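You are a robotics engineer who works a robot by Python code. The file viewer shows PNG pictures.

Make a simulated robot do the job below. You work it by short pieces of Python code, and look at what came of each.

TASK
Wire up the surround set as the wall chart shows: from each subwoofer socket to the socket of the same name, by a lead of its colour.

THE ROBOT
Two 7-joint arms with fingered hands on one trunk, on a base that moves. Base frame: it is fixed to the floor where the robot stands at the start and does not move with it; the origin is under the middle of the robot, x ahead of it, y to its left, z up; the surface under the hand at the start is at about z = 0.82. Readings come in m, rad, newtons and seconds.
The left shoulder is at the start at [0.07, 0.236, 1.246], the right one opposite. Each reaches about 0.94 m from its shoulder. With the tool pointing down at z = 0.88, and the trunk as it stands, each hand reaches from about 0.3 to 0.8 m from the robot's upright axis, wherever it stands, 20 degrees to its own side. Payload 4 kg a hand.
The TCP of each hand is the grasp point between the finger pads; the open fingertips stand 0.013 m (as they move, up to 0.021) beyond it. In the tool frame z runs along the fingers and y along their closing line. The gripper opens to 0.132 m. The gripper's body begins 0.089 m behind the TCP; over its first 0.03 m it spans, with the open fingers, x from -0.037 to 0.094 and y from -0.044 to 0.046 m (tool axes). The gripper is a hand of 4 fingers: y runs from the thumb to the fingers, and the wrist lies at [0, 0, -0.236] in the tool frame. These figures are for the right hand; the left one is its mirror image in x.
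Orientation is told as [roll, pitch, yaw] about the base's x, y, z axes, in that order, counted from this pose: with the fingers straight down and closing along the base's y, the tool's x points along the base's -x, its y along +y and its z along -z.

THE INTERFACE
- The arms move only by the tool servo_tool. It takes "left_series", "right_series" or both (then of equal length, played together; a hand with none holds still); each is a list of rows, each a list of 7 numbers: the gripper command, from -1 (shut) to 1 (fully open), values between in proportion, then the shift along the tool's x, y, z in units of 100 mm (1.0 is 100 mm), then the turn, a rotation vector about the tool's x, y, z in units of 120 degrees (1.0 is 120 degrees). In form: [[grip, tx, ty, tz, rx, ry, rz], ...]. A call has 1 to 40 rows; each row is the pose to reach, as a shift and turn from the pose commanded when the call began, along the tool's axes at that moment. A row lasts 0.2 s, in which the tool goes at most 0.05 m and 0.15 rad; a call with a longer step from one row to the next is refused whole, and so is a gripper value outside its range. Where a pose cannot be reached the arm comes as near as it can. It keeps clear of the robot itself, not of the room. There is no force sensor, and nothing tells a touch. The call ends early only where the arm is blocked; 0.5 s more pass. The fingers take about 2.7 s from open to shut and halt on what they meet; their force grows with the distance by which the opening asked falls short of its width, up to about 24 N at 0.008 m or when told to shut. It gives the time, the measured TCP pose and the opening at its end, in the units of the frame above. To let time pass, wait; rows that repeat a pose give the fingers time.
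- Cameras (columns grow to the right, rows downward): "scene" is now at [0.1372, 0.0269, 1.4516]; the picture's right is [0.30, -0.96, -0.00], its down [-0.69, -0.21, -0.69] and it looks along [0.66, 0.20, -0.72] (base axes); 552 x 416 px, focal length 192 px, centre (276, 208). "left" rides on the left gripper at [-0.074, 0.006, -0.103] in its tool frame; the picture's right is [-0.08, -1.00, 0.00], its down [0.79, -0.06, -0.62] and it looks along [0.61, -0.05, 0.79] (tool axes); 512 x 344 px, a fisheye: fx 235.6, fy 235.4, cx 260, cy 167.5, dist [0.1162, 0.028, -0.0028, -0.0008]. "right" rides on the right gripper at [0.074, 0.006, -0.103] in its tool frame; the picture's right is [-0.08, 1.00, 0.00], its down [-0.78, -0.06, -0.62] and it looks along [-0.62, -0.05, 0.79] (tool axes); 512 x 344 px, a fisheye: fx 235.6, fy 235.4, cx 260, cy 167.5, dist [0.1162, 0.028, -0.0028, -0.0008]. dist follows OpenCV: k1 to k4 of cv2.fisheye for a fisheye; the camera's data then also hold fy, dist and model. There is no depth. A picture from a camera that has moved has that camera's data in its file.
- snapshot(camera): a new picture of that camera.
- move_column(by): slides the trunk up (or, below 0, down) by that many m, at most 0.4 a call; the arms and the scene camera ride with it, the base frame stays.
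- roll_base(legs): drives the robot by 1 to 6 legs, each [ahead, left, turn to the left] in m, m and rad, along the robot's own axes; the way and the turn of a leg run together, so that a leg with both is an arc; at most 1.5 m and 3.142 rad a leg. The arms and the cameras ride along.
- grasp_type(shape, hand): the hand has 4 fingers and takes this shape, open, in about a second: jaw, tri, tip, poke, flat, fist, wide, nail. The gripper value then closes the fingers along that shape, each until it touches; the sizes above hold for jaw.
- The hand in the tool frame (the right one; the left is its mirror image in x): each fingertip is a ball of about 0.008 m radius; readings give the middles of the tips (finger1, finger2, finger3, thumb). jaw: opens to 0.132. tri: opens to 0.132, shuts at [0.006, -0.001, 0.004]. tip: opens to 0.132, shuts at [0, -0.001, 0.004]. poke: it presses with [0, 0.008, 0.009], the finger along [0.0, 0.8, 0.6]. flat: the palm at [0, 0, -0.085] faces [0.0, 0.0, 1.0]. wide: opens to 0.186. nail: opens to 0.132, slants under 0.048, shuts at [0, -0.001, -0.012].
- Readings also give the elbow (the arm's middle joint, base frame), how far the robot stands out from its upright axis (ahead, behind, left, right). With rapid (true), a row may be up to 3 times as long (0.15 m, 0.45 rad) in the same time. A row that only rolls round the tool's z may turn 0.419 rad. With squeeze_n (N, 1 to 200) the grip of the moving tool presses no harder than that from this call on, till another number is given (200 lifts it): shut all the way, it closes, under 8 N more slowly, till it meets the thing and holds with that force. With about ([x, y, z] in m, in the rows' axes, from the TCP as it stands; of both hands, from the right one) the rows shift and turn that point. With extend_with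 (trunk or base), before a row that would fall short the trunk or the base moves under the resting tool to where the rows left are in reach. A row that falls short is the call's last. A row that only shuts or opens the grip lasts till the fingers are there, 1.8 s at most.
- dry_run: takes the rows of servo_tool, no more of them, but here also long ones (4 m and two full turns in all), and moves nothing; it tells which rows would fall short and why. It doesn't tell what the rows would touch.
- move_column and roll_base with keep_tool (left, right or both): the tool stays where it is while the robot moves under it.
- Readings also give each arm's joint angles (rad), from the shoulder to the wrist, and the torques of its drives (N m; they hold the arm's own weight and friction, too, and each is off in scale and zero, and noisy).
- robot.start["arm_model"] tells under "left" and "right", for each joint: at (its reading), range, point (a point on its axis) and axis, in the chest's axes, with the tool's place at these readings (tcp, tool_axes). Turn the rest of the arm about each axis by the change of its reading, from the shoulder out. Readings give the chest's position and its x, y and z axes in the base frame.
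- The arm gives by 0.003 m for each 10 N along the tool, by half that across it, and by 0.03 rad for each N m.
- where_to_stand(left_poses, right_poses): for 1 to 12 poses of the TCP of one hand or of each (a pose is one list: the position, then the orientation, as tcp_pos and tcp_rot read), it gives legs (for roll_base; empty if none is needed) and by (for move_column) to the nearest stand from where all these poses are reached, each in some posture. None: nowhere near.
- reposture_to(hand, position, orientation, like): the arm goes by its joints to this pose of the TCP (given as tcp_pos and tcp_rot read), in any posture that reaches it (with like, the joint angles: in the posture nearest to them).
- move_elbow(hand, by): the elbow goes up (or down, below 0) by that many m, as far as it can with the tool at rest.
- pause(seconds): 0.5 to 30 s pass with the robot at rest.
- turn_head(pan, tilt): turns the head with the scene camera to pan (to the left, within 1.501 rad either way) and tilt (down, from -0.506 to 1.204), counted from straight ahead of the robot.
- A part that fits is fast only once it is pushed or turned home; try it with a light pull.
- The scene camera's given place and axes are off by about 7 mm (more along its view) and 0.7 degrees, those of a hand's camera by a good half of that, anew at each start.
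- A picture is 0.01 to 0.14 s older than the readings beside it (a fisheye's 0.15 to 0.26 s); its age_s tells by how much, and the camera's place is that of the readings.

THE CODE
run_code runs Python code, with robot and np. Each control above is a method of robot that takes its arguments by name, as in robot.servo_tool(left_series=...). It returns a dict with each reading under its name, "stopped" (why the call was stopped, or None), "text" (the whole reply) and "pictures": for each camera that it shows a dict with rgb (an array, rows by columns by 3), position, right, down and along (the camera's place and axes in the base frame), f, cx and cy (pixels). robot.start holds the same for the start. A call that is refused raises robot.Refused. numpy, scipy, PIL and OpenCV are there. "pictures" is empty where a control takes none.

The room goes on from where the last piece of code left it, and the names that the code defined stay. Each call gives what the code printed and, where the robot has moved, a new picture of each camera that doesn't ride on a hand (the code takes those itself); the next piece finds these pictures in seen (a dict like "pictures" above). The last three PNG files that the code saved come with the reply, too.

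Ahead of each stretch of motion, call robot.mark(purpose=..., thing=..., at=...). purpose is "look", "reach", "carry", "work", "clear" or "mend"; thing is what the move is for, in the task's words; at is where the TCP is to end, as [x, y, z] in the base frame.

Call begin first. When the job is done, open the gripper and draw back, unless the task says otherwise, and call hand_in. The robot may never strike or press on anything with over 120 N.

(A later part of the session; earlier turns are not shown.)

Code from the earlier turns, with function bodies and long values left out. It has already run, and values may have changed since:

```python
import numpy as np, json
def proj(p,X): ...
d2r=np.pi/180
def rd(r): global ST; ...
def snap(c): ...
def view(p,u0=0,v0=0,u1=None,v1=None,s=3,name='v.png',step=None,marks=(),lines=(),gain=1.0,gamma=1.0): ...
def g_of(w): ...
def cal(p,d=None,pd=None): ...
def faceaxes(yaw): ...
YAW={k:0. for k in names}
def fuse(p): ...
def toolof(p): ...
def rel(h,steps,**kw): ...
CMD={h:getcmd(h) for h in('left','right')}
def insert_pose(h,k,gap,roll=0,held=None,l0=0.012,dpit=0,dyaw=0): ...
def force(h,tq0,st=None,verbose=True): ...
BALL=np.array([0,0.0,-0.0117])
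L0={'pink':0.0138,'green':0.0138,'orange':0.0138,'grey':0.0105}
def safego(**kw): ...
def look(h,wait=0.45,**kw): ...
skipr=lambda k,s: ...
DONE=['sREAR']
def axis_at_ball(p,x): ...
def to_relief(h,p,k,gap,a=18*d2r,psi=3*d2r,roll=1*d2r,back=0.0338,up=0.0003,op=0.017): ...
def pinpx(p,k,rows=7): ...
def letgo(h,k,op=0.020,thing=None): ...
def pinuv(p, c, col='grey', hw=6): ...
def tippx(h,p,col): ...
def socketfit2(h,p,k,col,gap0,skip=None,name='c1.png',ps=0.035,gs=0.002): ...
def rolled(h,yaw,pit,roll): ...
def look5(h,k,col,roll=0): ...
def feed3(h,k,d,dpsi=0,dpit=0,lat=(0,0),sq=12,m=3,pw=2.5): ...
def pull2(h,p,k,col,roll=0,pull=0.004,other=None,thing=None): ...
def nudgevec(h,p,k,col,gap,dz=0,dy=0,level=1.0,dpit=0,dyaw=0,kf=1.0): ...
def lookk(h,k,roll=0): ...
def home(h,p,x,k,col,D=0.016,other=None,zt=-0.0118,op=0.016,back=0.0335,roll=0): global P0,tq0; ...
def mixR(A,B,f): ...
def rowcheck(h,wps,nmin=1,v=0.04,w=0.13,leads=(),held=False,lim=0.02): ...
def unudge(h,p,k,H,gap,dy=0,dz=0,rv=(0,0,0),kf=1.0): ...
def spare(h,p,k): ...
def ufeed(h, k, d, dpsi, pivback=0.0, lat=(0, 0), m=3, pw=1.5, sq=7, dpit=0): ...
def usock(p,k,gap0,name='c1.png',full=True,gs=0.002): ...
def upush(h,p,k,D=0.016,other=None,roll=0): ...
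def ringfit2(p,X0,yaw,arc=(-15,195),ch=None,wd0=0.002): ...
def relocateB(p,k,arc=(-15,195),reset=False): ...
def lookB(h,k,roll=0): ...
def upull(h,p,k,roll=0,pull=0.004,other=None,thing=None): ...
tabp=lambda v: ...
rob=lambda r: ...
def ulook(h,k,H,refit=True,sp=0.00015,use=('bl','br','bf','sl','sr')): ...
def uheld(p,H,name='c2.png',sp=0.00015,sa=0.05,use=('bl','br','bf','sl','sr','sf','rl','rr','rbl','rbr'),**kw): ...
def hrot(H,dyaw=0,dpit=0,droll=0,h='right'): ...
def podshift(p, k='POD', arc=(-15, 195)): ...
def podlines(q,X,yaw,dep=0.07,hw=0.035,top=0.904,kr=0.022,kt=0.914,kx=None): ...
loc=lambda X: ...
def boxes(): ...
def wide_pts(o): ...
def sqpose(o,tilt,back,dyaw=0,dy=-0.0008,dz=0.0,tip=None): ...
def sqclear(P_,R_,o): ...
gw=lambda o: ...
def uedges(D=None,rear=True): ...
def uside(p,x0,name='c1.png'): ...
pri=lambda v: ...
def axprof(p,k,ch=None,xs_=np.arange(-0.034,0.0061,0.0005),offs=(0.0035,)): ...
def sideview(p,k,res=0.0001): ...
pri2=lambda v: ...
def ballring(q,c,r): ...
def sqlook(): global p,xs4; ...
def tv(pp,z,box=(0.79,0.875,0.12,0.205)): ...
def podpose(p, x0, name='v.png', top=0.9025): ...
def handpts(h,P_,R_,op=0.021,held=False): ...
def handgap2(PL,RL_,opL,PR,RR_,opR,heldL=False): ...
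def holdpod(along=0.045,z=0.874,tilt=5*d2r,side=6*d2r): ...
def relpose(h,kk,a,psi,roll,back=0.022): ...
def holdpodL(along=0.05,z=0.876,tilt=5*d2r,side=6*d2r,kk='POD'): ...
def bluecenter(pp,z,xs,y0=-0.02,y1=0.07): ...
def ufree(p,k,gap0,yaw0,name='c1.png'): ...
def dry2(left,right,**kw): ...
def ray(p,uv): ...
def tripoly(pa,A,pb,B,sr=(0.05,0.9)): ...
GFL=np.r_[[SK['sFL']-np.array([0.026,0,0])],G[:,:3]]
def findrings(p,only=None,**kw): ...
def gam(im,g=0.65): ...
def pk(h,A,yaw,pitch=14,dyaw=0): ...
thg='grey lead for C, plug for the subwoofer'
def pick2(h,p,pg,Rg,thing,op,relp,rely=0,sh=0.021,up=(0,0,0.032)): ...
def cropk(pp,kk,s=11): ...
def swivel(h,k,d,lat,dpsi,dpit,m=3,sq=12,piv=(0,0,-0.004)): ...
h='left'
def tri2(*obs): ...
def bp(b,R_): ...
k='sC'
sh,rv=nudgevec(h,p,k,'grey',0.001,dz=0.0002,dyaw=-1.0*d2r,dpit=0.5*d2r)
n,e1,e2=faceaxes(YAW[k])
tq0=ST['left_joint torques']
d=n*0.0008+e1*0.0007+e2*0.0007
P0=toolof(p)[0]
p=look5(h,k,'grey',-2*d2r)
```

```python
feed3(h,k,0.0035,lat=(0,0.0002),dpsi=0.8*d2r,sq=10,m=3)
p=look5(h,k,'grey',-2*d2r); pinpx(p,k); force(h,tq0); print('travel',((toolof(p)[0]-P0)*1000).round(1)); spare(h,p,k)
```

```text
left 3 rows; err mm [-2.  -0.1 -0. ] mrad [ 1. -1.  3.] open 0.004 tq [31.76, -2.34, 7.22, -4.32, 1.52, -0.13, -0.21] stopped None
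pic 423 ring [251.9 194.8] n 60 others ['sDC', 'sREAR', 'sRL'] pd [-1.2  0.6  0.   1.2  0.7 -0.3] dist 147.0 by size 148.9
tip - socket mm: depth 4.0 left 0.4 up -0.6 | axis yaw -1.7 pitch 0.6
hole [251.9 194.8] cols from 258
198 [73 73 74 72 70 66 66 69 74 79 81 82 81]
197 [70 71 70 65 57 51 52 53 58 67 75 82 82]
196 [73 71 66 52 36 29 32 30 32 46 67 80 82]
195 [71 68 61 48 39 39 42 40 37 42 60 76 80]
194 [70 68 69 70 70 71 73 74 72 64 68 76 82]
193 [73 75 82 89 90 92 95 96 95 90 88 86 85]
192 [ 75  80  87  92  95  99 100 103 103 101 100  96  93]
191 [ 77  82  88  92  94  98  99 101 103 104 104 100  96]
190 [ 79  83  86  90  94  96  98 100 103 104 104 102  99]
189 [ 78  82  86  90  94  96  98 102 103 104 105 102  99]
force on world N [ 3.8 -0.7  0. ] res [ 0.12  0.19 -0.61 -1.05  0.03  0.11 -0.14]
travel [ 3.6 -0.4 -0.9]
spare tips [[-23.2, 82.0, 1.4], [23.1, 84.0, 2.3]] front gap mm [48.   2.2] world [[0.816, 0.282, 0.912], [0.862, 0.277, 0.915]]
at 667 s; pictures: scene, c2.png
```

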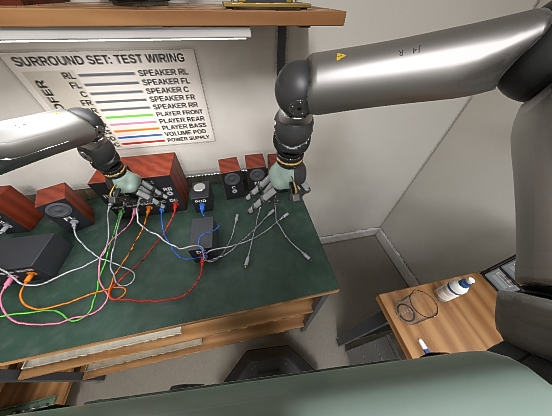

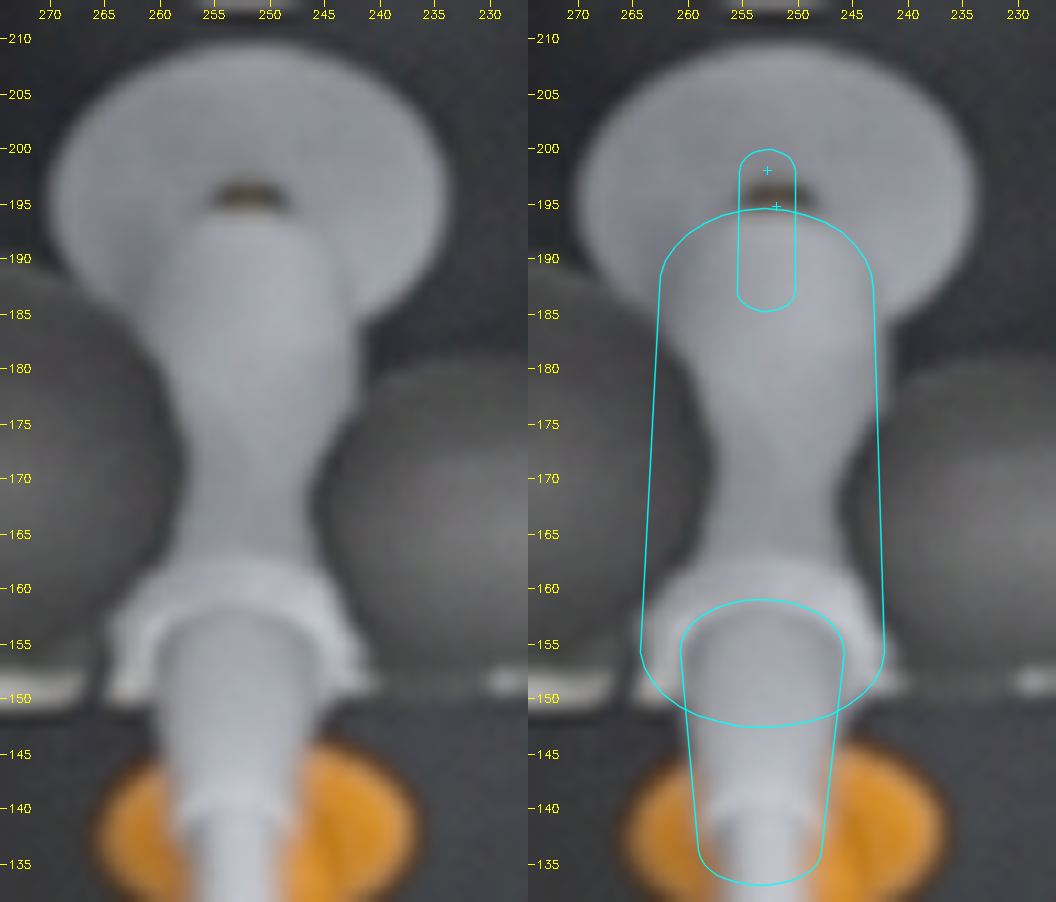

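```python
feed3(h,k,0.0026,lat=(-0.0002,0.0002),dpsi=0.4*d2r,sq=10,m=2)
p=look5(h,k,'grey',-2*d2r); pinpx(p,k); force(h,tq0); print('travel',((toolof(p)[0]-P0)*1000).round(1)); spare(h,p,k)
```

```text
left 2 rows; err mm [-2.6 -0.2  0.8] mrad [-1.  3.  4.] open 0.004 tq [33.53, -2.69, 7.96, -4.78, 2.15, -0.25, -0.19] stopped None
pic 424 ring [253.1 192.2] n 60 others ['sDC', 'sFRONT', 'sREAR', 'sRL'] pd [-0.8  0.2 -0.4  0.2  0.5 -1.1] dist 145.3 by size 146.8
tip - socket mm: depth 6.2 left -0.4 up -0.5 | axis yaw -2.1 pitch 0.4
hole [253.1 192.2] cols from 259
196 [78 76 75 74 75 76 77 77 77 79 82 85 86]
195 [75 73 72 68 68 68 65 63 68 73 80 85 86]
194 [76 73 71 69 65 60 60 58 66 76 83 87 89]
193 [77 79 80 83 85 85 88 87 91 93 93 93 90]
192 [ 80  83  89  93  99 102 105 106 108 108 106 101  96]
191 [ 83  87  92  96 100 104 106 108 109 112 110 109 103]
190 [ 86  90  93  97 100 103 104 107 108 111 112 112 107]
189 [ 87  91  94  97 100 103 105 107 109 111 113 112 108]
188 [ 86  90  94  97 101 103 104 106 110 113 112 113 111]
187 [ 86  91  94  97 100 102 104 107 110 114 113 113 110]
force on world N [ 5.8 -0.9  1.7] res [ 0.26  0.41 -0.75 -1.04  0.04  0.13 -0.12]
travel [ 5.9 -1.  -0.7]
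spare tips [[-23.2, 82.0, 1.4], [23.1, 84.0, 2.3]] front gap mm [46.4  0.6] world [[0.818, 0.282, 0.912], [0.864, 0.276, 0.915]]
at 668 s; pictures: scene, c2.png
```

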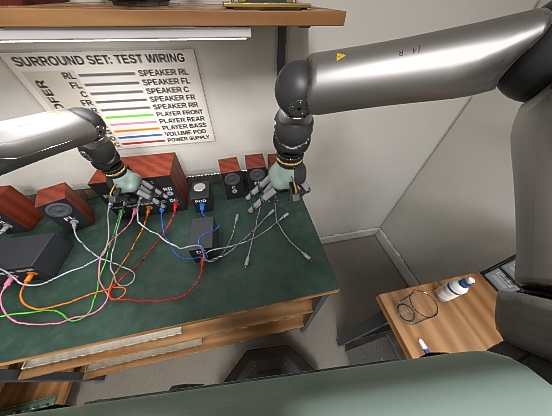

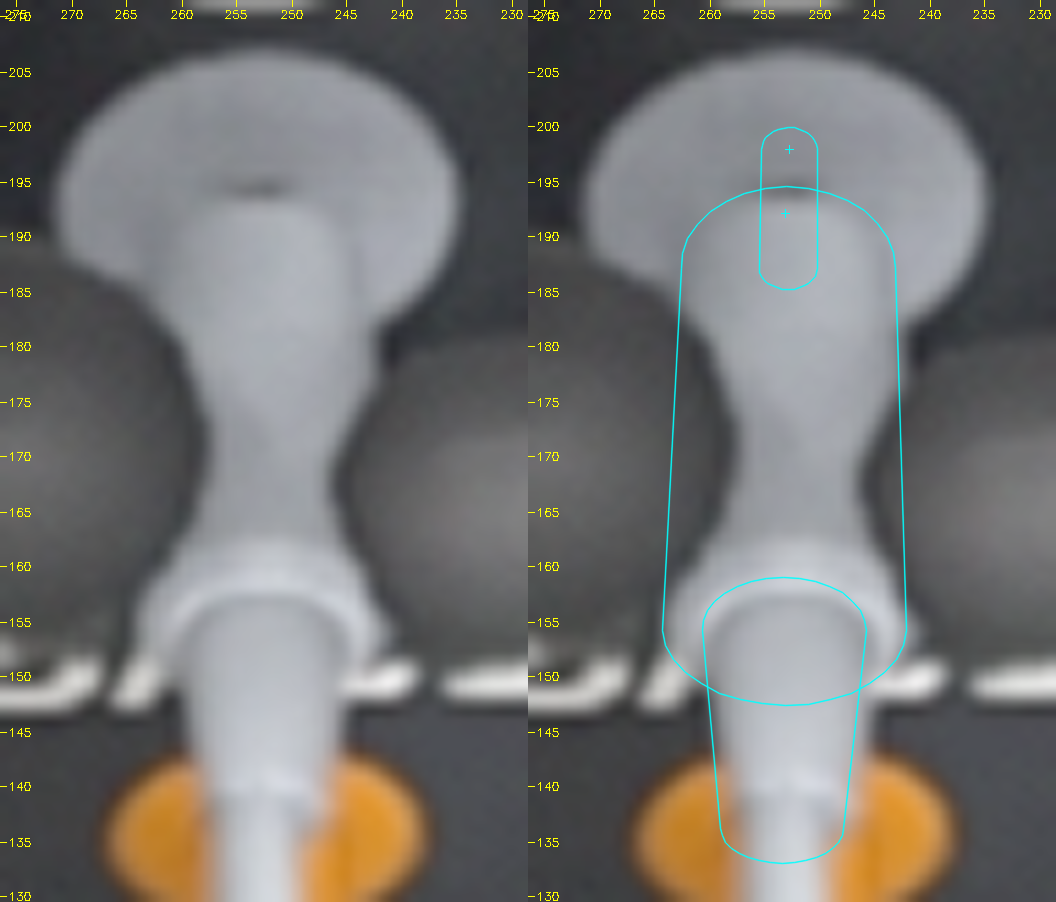

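```python
to_relief(h,p,k,0.0052,a=16*d2r,psi=3.5*d2r,roll=0*d2r)
p=lookk(h,k,0); x,sc=socketfit2(h,p,k,'grey',0.005,name='c1.png'); axis_at_ball(p,x); spare(h,p,k); print(ST['left_opening'])
```

```text
left 4 rows; err mm [ 0.1 -0.2  1.1] mrad [-0.  0. -2.] open 0.0162 tq [26.23, -1.75, 8.5, -1.61, 0.79, 0.01, -0.13] stopped None
pic 425 ring [248.8 202.8] n 60 others ['sDC', 'sREAR'] pd [-1.3  1.   0.7  1.2  0.7 -0.1] dist 157.8 by size 159.3
socket fit: score 60 of 74, gap 6.0 mm, yaw 0.6 pitch 3.0
axis at ball plane [ 0.   2.  -7.9] ball behind shoulder 34.0
spare tips [[-23.0, 96.6, -7.1], [22.5, 95.9, -5.9]] front gap mm [59.1 15.1] world [[0.805, 0.269, 0.915], [0.849, 0.267, 0.926]]
0.0162
at 669 s; pictures: scene, c1.png
```

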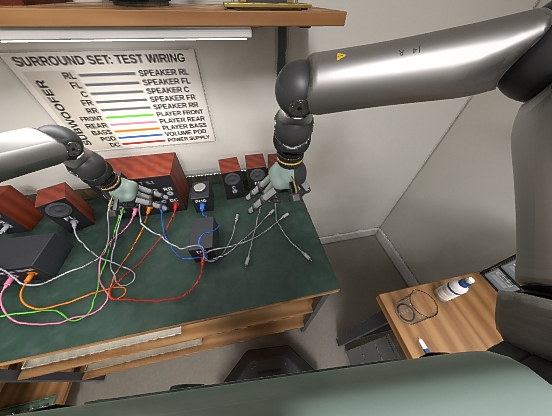

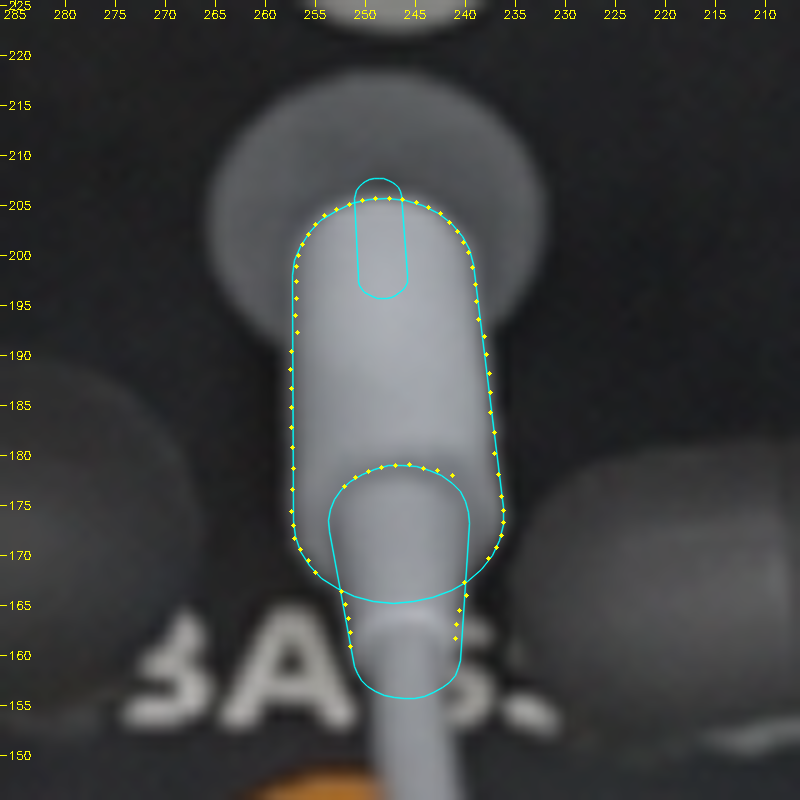

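```python
p,ok=home(h,p,x,k,'grey',D=0.017); print(ok); spare(h,p,k)
```

```text
axis at ball plane [ 0.   2.  -7.9] ball behind shoulder 34.0
shift [ 0.4 -1.4 -2.6]
left 2 rows; err mm [1.3 0.  1.5] mrad [-1.  2. -2.] open 0.0018 tq [27.18, -1.62, 8.66, -1.6, 0.78, -0.05, -0.15] stopped None
pic 426 ring [252.  205.9] n 60 others ['sDC', 'sREAR'] pd [-1.1  0.1 -0.4 -0.1  0.9 -0.6] dist 154.6 by size 157.0
socket fit: score 37 of 46, gap 5.7 mm, yaw -0.1 pitch 1.8
axis at ball plane [  0.   -0.8 -12.1] ball behind shoulder 32.6
back to axis [-0.   0.5  1.1]
left 6 rows; err mm [-7.9 -0.2 -0.7] open 0.0021 stopped None
force on world N [16.4  3.2  0.5] res [ 0.57  0.09 -0.84 -2.26  0.05  0.22  0.01]
pic 427 ring [250.6 200. ] n 60 others ['sDC', 'sREAR'] pd [-1.1  0.6  0.9  0.5  0.3 -0.3] dist 147.7 by size 150.4
socket fit: score 30 of 42, gap -0.6 mm, yaw -0.6 pitch -0.0
axis at ball plane [  0.   -0.3 -12.8] ball behind shoulder 31.0
from v 199 [157 157 156 154 153 151 151 150 144 109  69  53  57  62  66  72  71  48  27  20  21  24  58 102]
travel [7.8 0.8 0.3] ball from face 30.5
True
spare tips [[-22.6, 81.6, 1.8], [23.4, 78.4, 3.7]] front gap mm [45.7  0.8] world [[0.819, 0.282, 0.904], [0.864, 0.282, 0.914]]
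at 673 s; pictures: scene, v.png, c1.png
```

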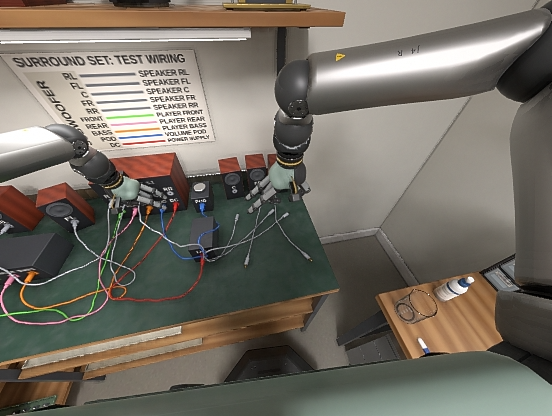

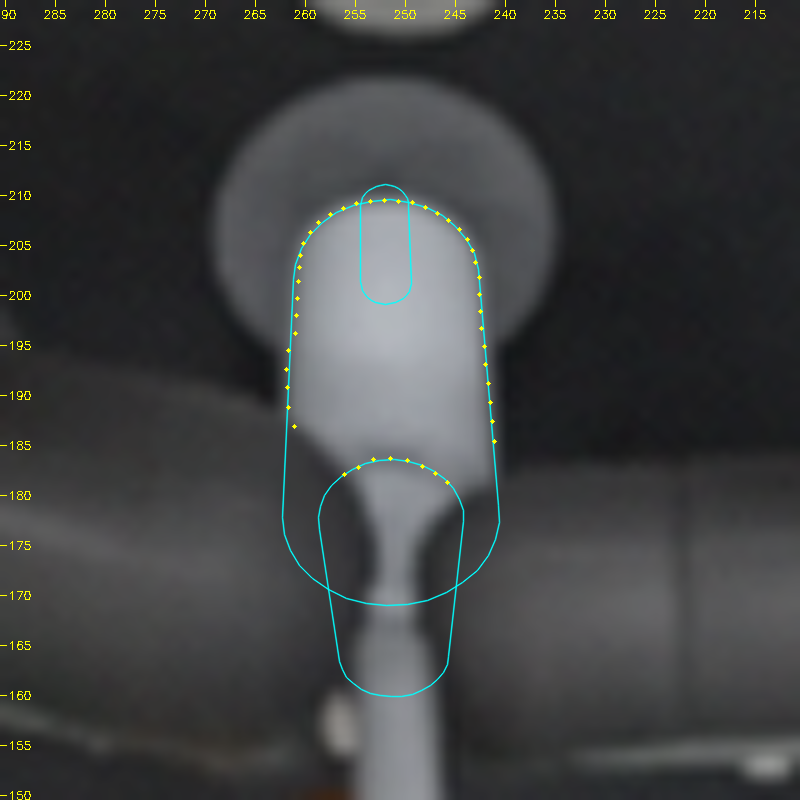

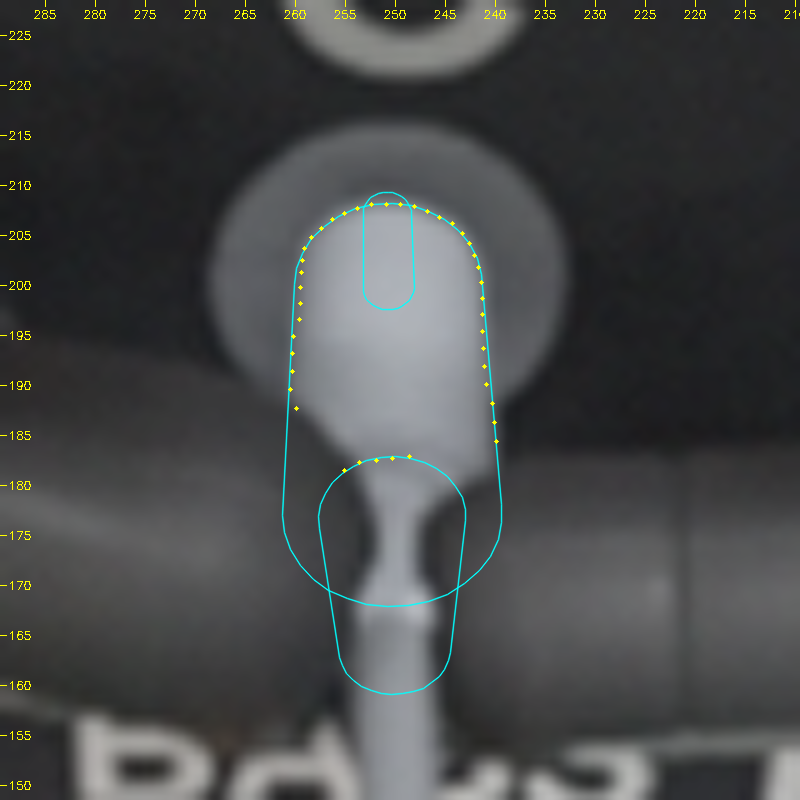

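```python
p,ok=pull2(h,p,k,'grey',0,pull=0.004,thing=thg); x,sc=socketfit2(h,p,k,'grey',0.0,skip=skipr); print(ok)
```

```text
left 3 rows; err mm [ 3.9 -0.4 -0.7] open 0.0017 stopped None
force on world N [-2.3 -1.2 -2.8] res [-0.18  0.27  0.27  0.96 -0.01 -0.08  0.06]
pic 428 ring [252.  201.1] n 60 others ['sDC', 'sREAR'] pd [-1.2  0.1  0.2 -0.2  0.7 -0.5] dist 149.2 by size 151.5
tip - socket mm: depth 0.2 left 0.4 up -2.3 | axis yaw -0.5 pitch 11.1
moved back 1.5 mm
socket fit: score 36 of 45, gap -0.5 mm, yaw 0.2 pitch 1.0
False
at 674 s; pictures: scene, c2.png, c1.png
```

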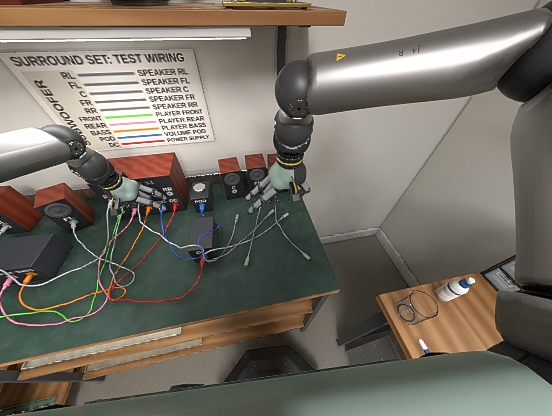

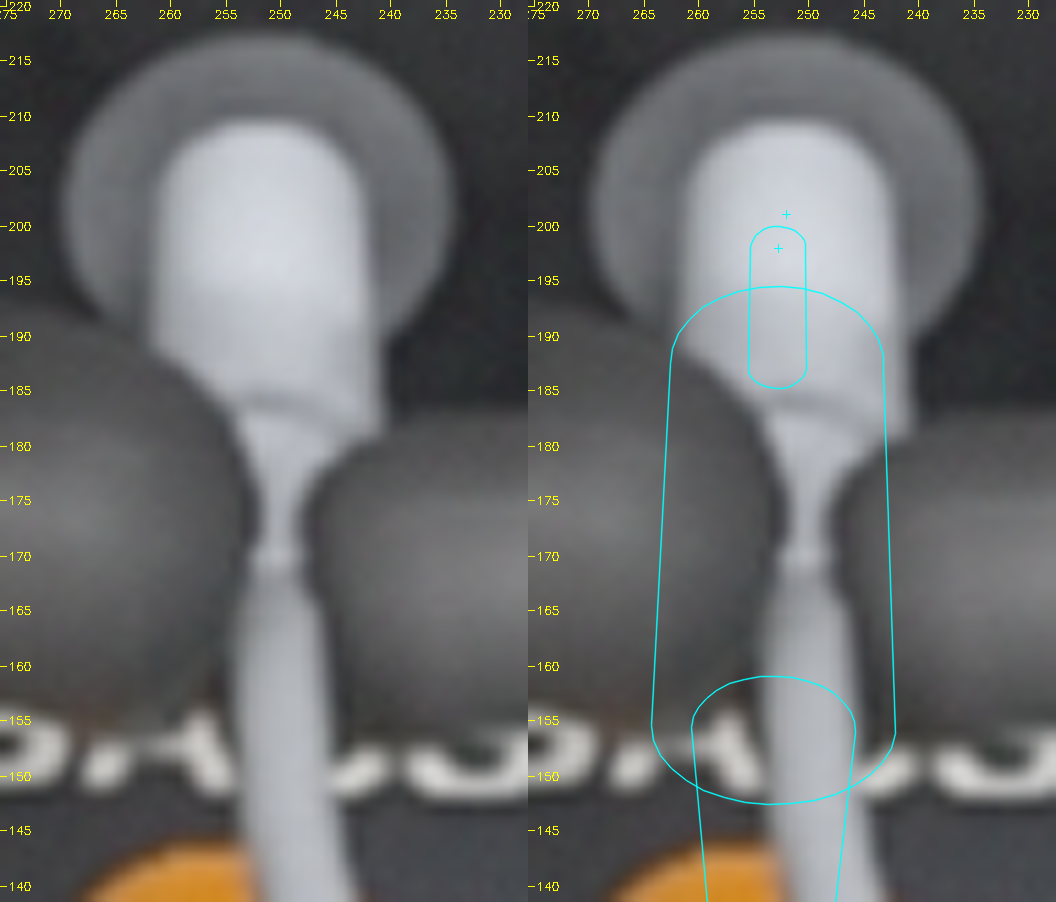

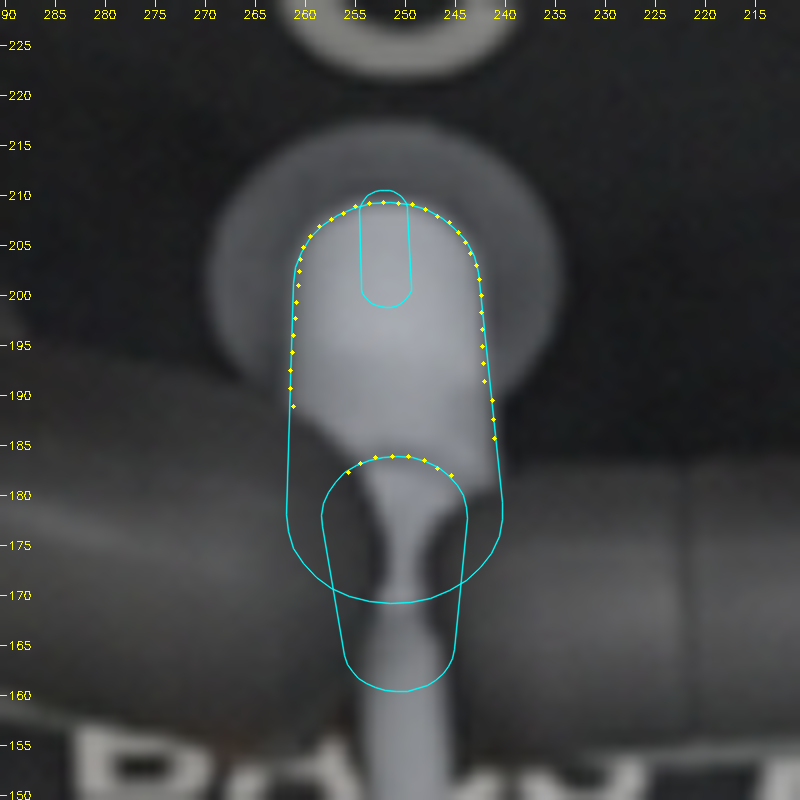

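```python
DONE.append('sC') if 'sC' not in DONE else None
aw=letgo(h,k,op=0.02,thing=thg)
Rc=rolled(h,0*d2r,12*d2r,6*d2r)
wps=[aw,(np.array([0.76,0.30,1.0]),mixR(aw[1],Rc,0.5)),(np.array([0.64,0.16,1.01]),Rc)]
rowcheck(h,wps,leads=[GFL],lim=0.02)
print(handgap2(wps[-1][0],Rc,0.02,CMD['right'][0],CMD['right'][1],0.02))
pr=look('right',keep=False); ps=fuse(snap('scene'))
view(pr,400,0,512,130,s=8,name='c2.png',gamma=0.7,step=10); view(ps,160,205,260,285,s=11,name='v.png',gamma=0.75)
```

```text
left 2 rows; err mm [0.4 0.5 0.5] mrad [-1.  1. -1.] open 0.02 tq [27.68, -1.13, 8.52, -3.72, 1.0, -0.84, -0.17] stopped None
left 10 rows {'plug sC': (9.0, 'th', 0), 'plug sFL': (10.0, 'thD', 0), 'sBASS': (14.0, 'f3', 0), 'lead0': (11.2, 'thD', 0)}
(0.072, 'f3', 'f3')
pic 429 pd [ 0.4  0.4  0.2 -0.1 -1.   1.1] {'FR': [-0.0, 0.0], 'RR': [0.2, 0.2], 'sRR': [-0.1, -0.2]}
at 675 s; pictures: scene, c2.png, v.png
```

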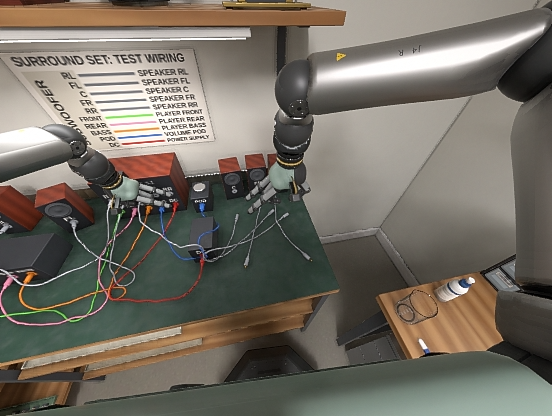

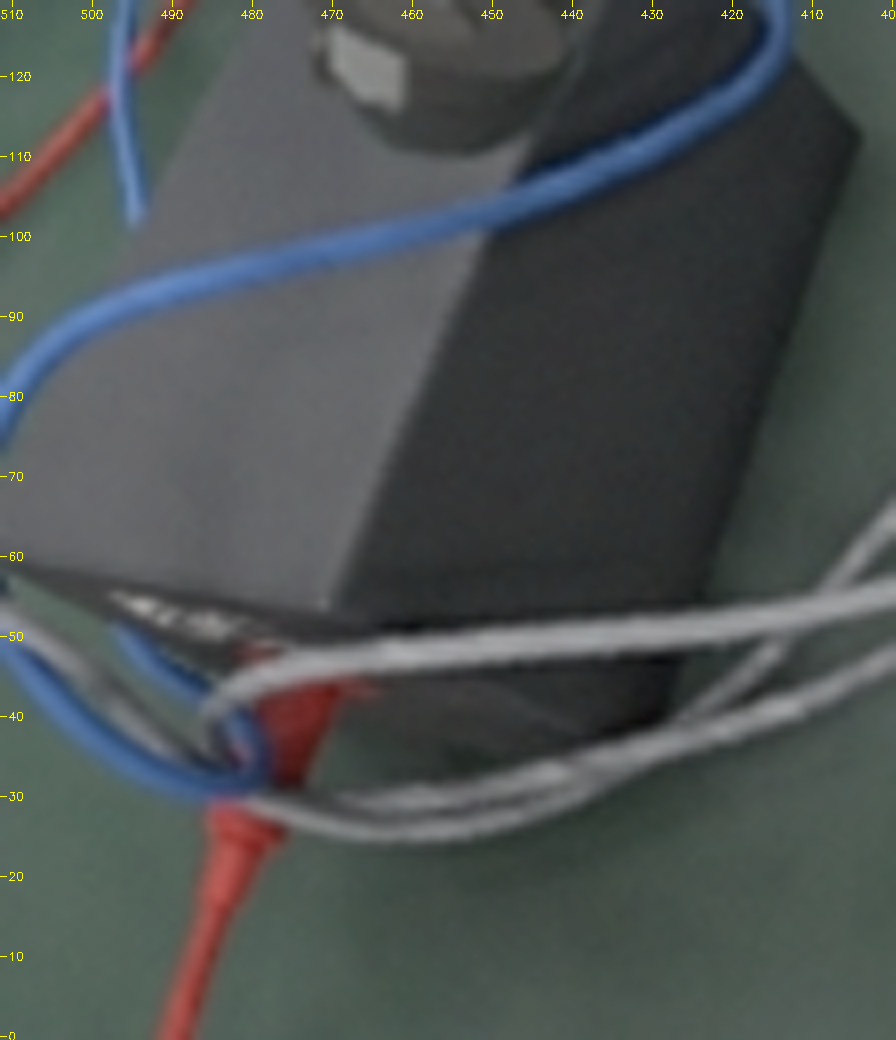

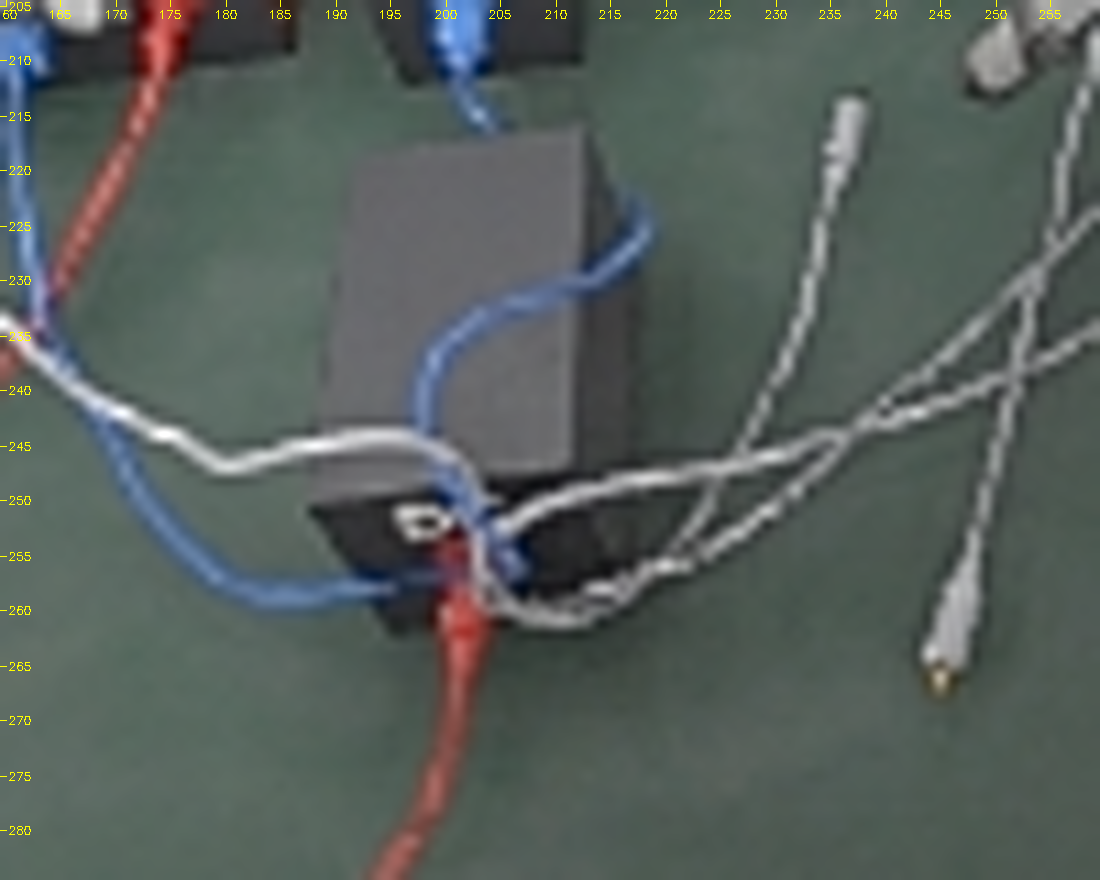

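```python
Bs=[(206,256),(204,252),(201,249),(199,245),(198.3,241),(200,236.5),(204,233),(211,230.5),(216,227.5),(218,224)]
print(tripoly(pr,[(479,34),(485,31.5),(494,34),(502,41),(509,49)],ps,Bs[:5]).round(3))
print(tripoly(pr,[(510,80),(502,89),(485,95),(465,99),(448,104),(428,112),(415,123)],ps,Bs[4:]).round(3))
Rc=rolled(h,22*d2r,10*d2r,6*d2r); Cc=np.array([0.607,0.135,0.915])
pre=Cc-Rc@BALL-Rc[:,2]*0.055
wps=[aw,(np.array([0.76,0.30,0.995]),mixR(aw[1],Rc,0.4)),(np.array([0.65,0.18,0.99]),mixR(aw[1],Rc,0.9)),(pre,Rc)]
rowcheck(h,wps,leads=[GFL],lim=0.02)
print(handgap2(wps[-1][0],Rc,0.02,CMD['right'][0],CMD['right'][1],0.02),handgap2(wps[-1][0]+np.array([0.11,0,0.02]),Rc,0.02,CMD['right'][0],CMD['right'][1],0.02))
robot.mark(purpose='reach',thing='crossing of the grey leads and the blue lead',at=[float(a) for a in Cc])
safego(left=wps)
p=look(h,keep=False); c=proj(cal(p),Cc)[0]
view(p,s=2,name='c1.png',gamma=0.75); view(p,c[0]-70,c[1]-70,c[0]+70,c[1]+70,s=7,name='c2.png',gamma=0.75,marks=[c])
```

```text
[[0.598 0.128 0.884 0.043]
 [0.593 0.125 0.893 0.067]
 [0.592 0.124 0.908 0.05 ]
 [0.595 0.127 0.919 0.052]
 [0.601 0.132 0.928 0.003]]
[[0.628 0.132 0.945 0.039]
 [0.637 0.122 0.949 0.015]
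 [0.653 0.123 0.932 0.014]
 [0.678 0.136 0.894 0.036]
 [0.705 0.144 0.861 0.005]
 [0.706 0.096 0.883 0.024]
 [0.732 0.093 0.87  0.484]]
left 12 rows {'plug sC': (9.0, 'th', 0), 'plug sFL': (9.0, 'thD', 0), 'sBASS': (14.0, 'f3', 0), 'lead0': (10.7, 'thD', 0)}
(0.078, 'f1', 'f1') (0.084, 'f1D', 'f3')
12 rows; every row is in reach
left
left 12 rows; err mm [-0.3 -0.8 -0.9] mrad [0. 1. 0.] open 0.0202 tq [20.86, -1.58, 7.3, -1.48, 0.27, -0.21, -0.09] stopped None
pic 431 pd [-0.4  0.2  1.1 -0.7 -1.5  0.7] {'RR': [-0.3, 0.1], 'sBASS': [0.0, 0.0], 'sC': [-0.0, 0.2], 'sDC': [0.1, 0.0], 'sFR': [0.1, -0.0], 'sREAR': [0.2, 0.0], 'sRR': [0.1, -0.1]}
at 678 s; pictures: scene, c1.png, c2.png
```

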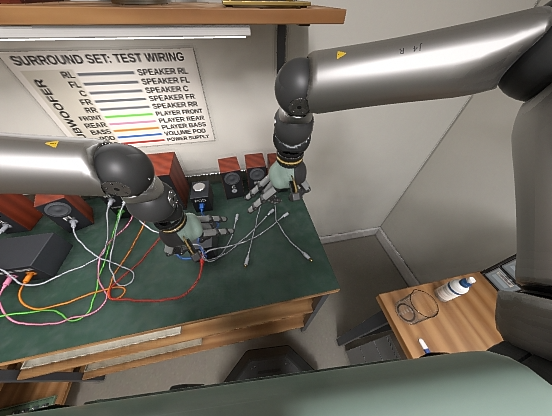

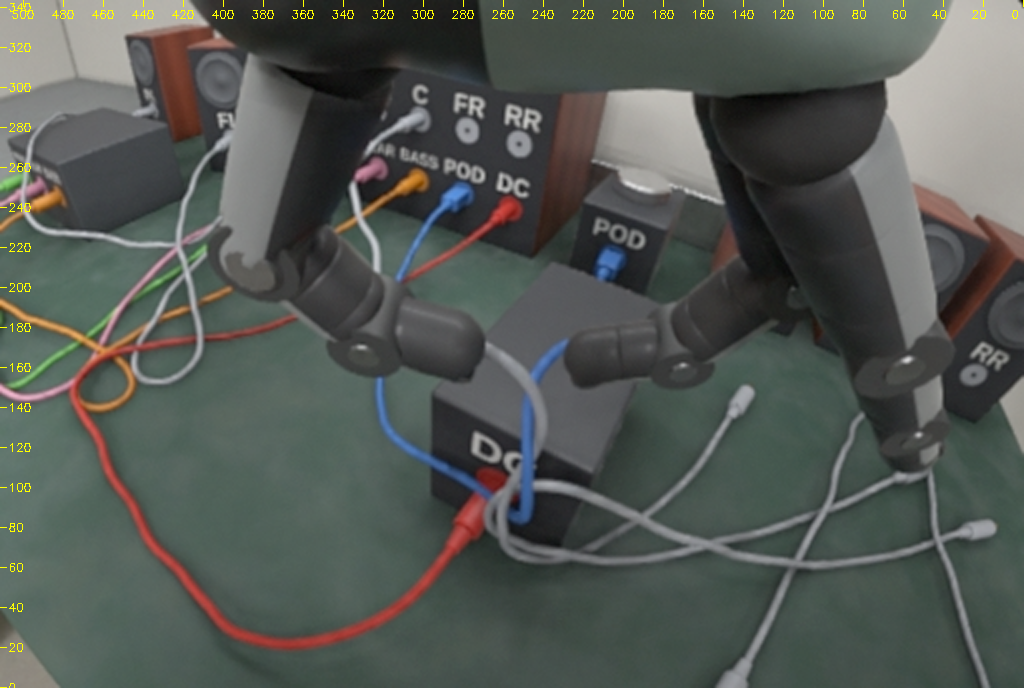

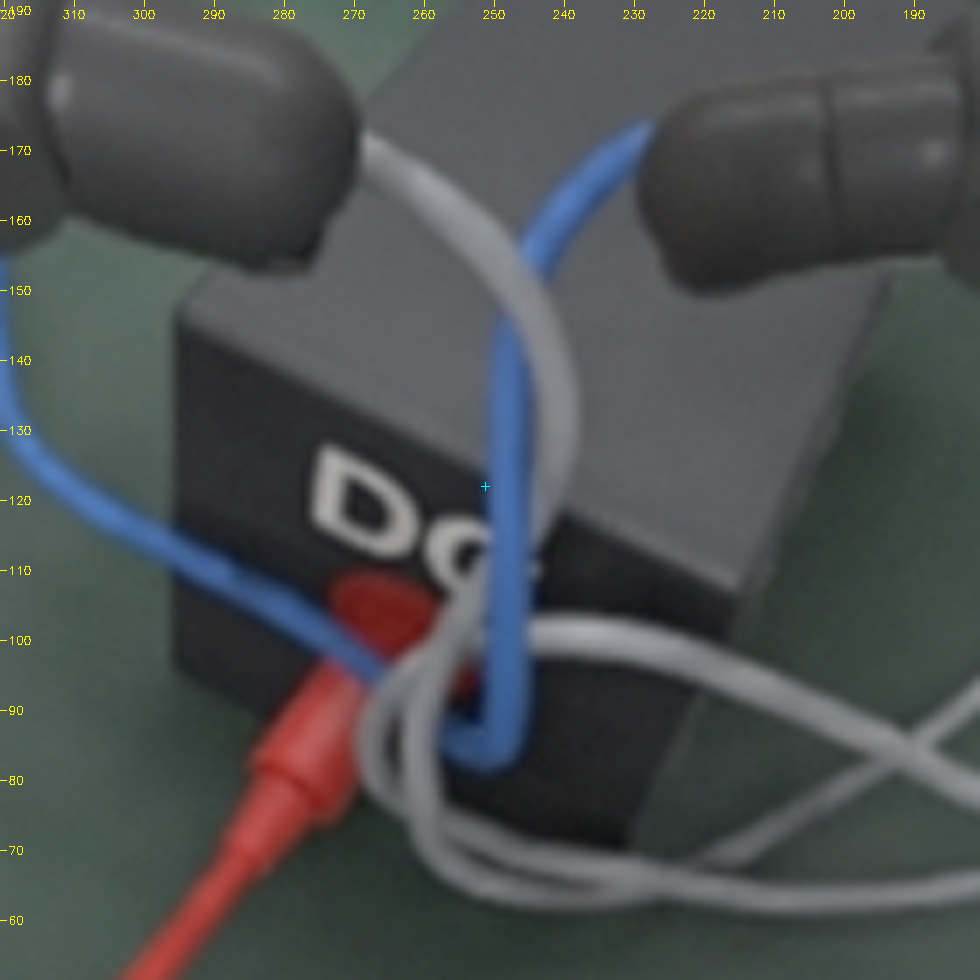

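```python
Br=[(479,36),(481,32.5),(486,31.5),(494,34),(502,41),(509,49),(512,53)]
print(tripoly(p,[(248,88),(247.5,97),(247.5,105),(247.5,112),(247.7,120),(248,130),(247.5,140)],pr,Br,sr=(0.08,0.3)).round(4))
print(tripoly(p,[(248,88),(247.5,97),(247.5,105),(247.5,112),(247.7,120),(248,130),(247.5,140),(244,155),(238,165),(230,171)],ps,Bs,sr=(0.08,0.3)).round(4))
Gr=[(487,35),(494,40),(502,46),(510,52)]
print(tripoly(p,[(258,98),(253,107),(247,113),(242,121),(240.5,131)],pr,Gr,sr=(0.08,0.3)).round(4))
```

```text
[[0.5985 0.1239 0.8885 0.0372]
 [0.5926 0.1246 0.9104 0.096 ]
 [0.5946 0.1266 0.9162 0.0673]
 [0.5967 0.1283 0.9207 0.1102]
 [0.5993 0.1304 0.9251 0.1004]
 [0.6025 0.133  0.9304 0.0349]
 [0.6066 0.1353 0.935  5.0035]]
[[0.5872 0.1222 0.9086 0.0095]
 [0.5929 0.1247 0.9099 0.0646]
 [0.5983 0.1273 0.9106 0.0175]
 [0.598  0.1286 0.9187 0.0248]
 [0.5981 0.1301 0.9267 0.0288]
 [0.6057 0.1338 0.9265 0.0307]
 [0.6126 0.1369 0.928  0.0259]
 [0.6327 0.1421 0.9225 0.0517]
 [0.6125 0.1346 0.9532 0.8416]
 [0.5997 0.1282 0.9711 0.5962]]
[[0.598  0.1333 0.8962 0.0091]
 [0.5994 0.1317 0.9081 0.0059]
 [0.6    0.1288 0.9172 0.0263]
 [0.6009 0.1272 0.9266 0.0531]
 [0.6031 0.1285 0.9339 1.2394]]
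at 678 s; pictures: none, as the robot has not moved
```

```python
Cc=np.array([0.598,0.1287,0.9195]); Rc2=rolled(h,24*d2r,27*d2r,6*d2r)
off=toolof(p)[0]-CMD[h][0]; print(off.round(4))
t=Cc-Rc2@np.array([0,0,-0.0112])-0.5*off
wps=[(t-Rc2[:,2]*0.025,mixR(CMD[h][1],Rc2,0.8),g_of(0.02)),(t,Rc2)]
rowcheck(h,wps,lim=0.02,v=0.025)
robot.mark(purpose='reach',thing='crossing of the grey leads and the blue lead',at=[float(a) for a in t])
safego(left=wps,v=0.025)
p=look(h,keep=False); view(p,180,100,320,230,s=6,name='c1.png',gamma=0.75,marks=[proj(cal(p),Cc)[0]])
```

```text
[-0.0007  0.0005 -0.0003]
left 5 rows {'DC': (13.0, 'f2', 4)}
5 rows; every row is in reach
left
left 5 rows; err mm [-1.5  0.1 -0.7] mrad [ 1. -0. -2.] open 0.0202 tq [22.81, 0.26, 6.41, 0.6, -0.42, -0.41, -0.11] stopped None
pic 432 pd [ 0.1 -0.3  0.   1.5 -0.1 -1.4] {'C': [0.0, 0.2], 'RR': [0.1, -0.5], 'sBASS': [-0.2, 0.2], 'sPOD': [0.1, 0.2], 'sRR': [-0.1, -0.0]}
at 680 s; pictures: scene, c1.png
```

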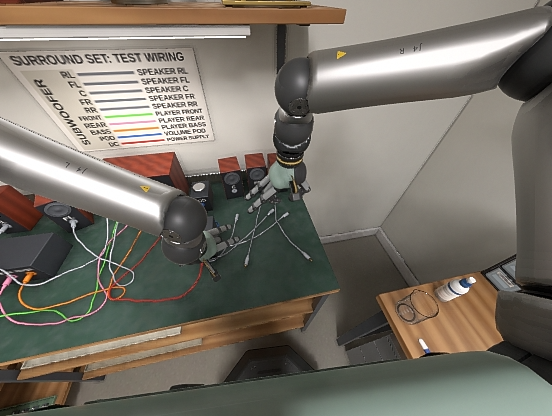

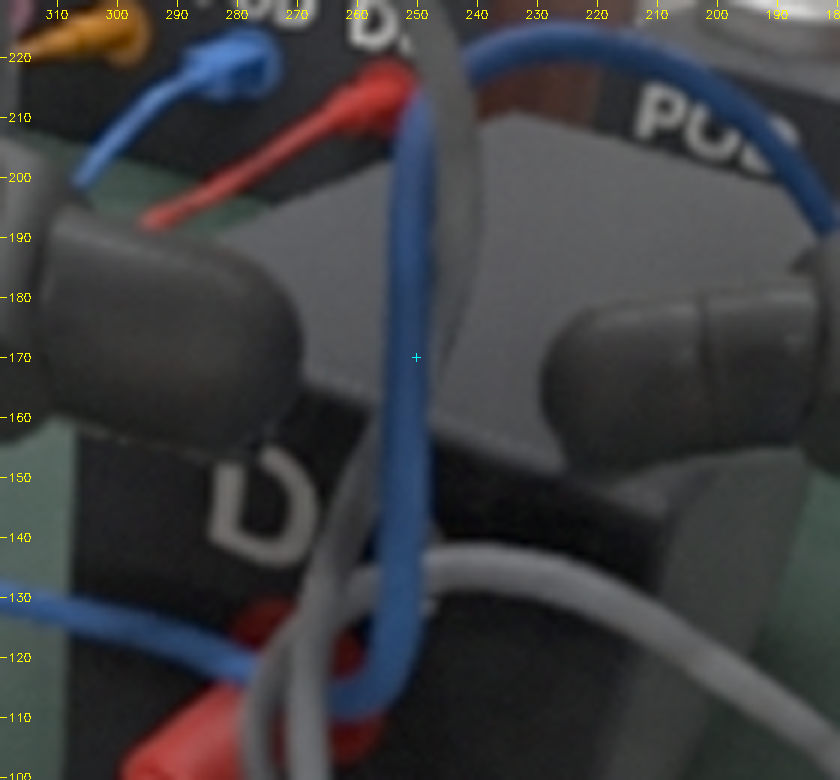

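```python
rel(h,[(-1,(0,0,0))],squeeze_n=12); print(ST['left_fingertips'])
p=look(h,keep=False); view(p,180,100,320,230,s=6,name='c1.png',gamma=0.75)
Rc3=rolled(h,15*d2r,15*d2r,6*d2r)
wps=[bp((0.603,0.13,0.955),mixR(Rc2,Rc3,0.2)),bp((0.65,0.132,0.975),mixR(Rc2,Rc3,0.6)),bp((0.725,0.135,0.962),Rc3)]
rowcheck(h,wps,lim=0.03,v=0.022)
robot.mark(purpose='carry',thing='crossing of the grey leads and the blue lead',at=[float(a) for a in wps[-1][0]])
safego(left=wps,v=0.022); print(ST['left_fingertips'])
p=look(h,keep=False); view(p,s=2,name='c2.png',gamma=0.75); pr=look('right',keep=False); view(pr,s=2,name='v.png',gamma=0.75)
```

```text
left 1 rows; err mm [-0.5 -0.6  1.1] mrad [ 1. -0. -4.] open 0.0002 tq [22.35, 0.29, 6.51, 0.48, -0.26, -0.35, -0.06] stopped None
[[-0.023, 0.1019, -0.0126], [0.0001, 0.0062, -0.0091], [0.0232, 0.1021, -0.0128], [-0.0001, -0.0101, -0.011]]
pic 433 pd [-0.4  0.4  0.1  0.5 -0.1  0.8] {'C': [-0.0, -0.0], 'RR': [-0.1, -0.1], 'sBASS': [0.1, 0.0], 'sPOD': [-0.0, 0.1], 'sRR': [0.2, 0.0]}
left 9 rows {'DC': (20.0, 'f2', 0)}
9 rows; every row is in reach
left
left 9 rows; err mm [0.1 0.2 0.8] mrad [ 2.  5. -5.] open 0.0002 tq [28.08, -0.98, 9.64, -5.08, 1.36, -1.2, -0.07] stopped None
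[[-0.0235, 0.079, 0.0043], [0.0007, 0.0051, -0.0105], [0.0227, 0.0779, 0.0034], [-0.0009, -0.0097, -0.012]]
pic 434 pd [-0.7  0.1  0.4 -1.  -0.2  5.9] {'C': [-0.2, 0.2], 'FL': [0.7, -0.1], 'RR': [0.0, 0.0], 'sFL': [0.1, 0.1], 'sRL': [0.0, -0.2], 'sRR': [0.1, -0.2]}
pic 435 pd [ 0.2  0.2  0.2  0.2 -0.7  0.5] {'FR': [-0.1, -0.1], 'RR': [0.2, 0.1]}
at 684 s; pictures: scene, c1.png, c2.png, v.png
```

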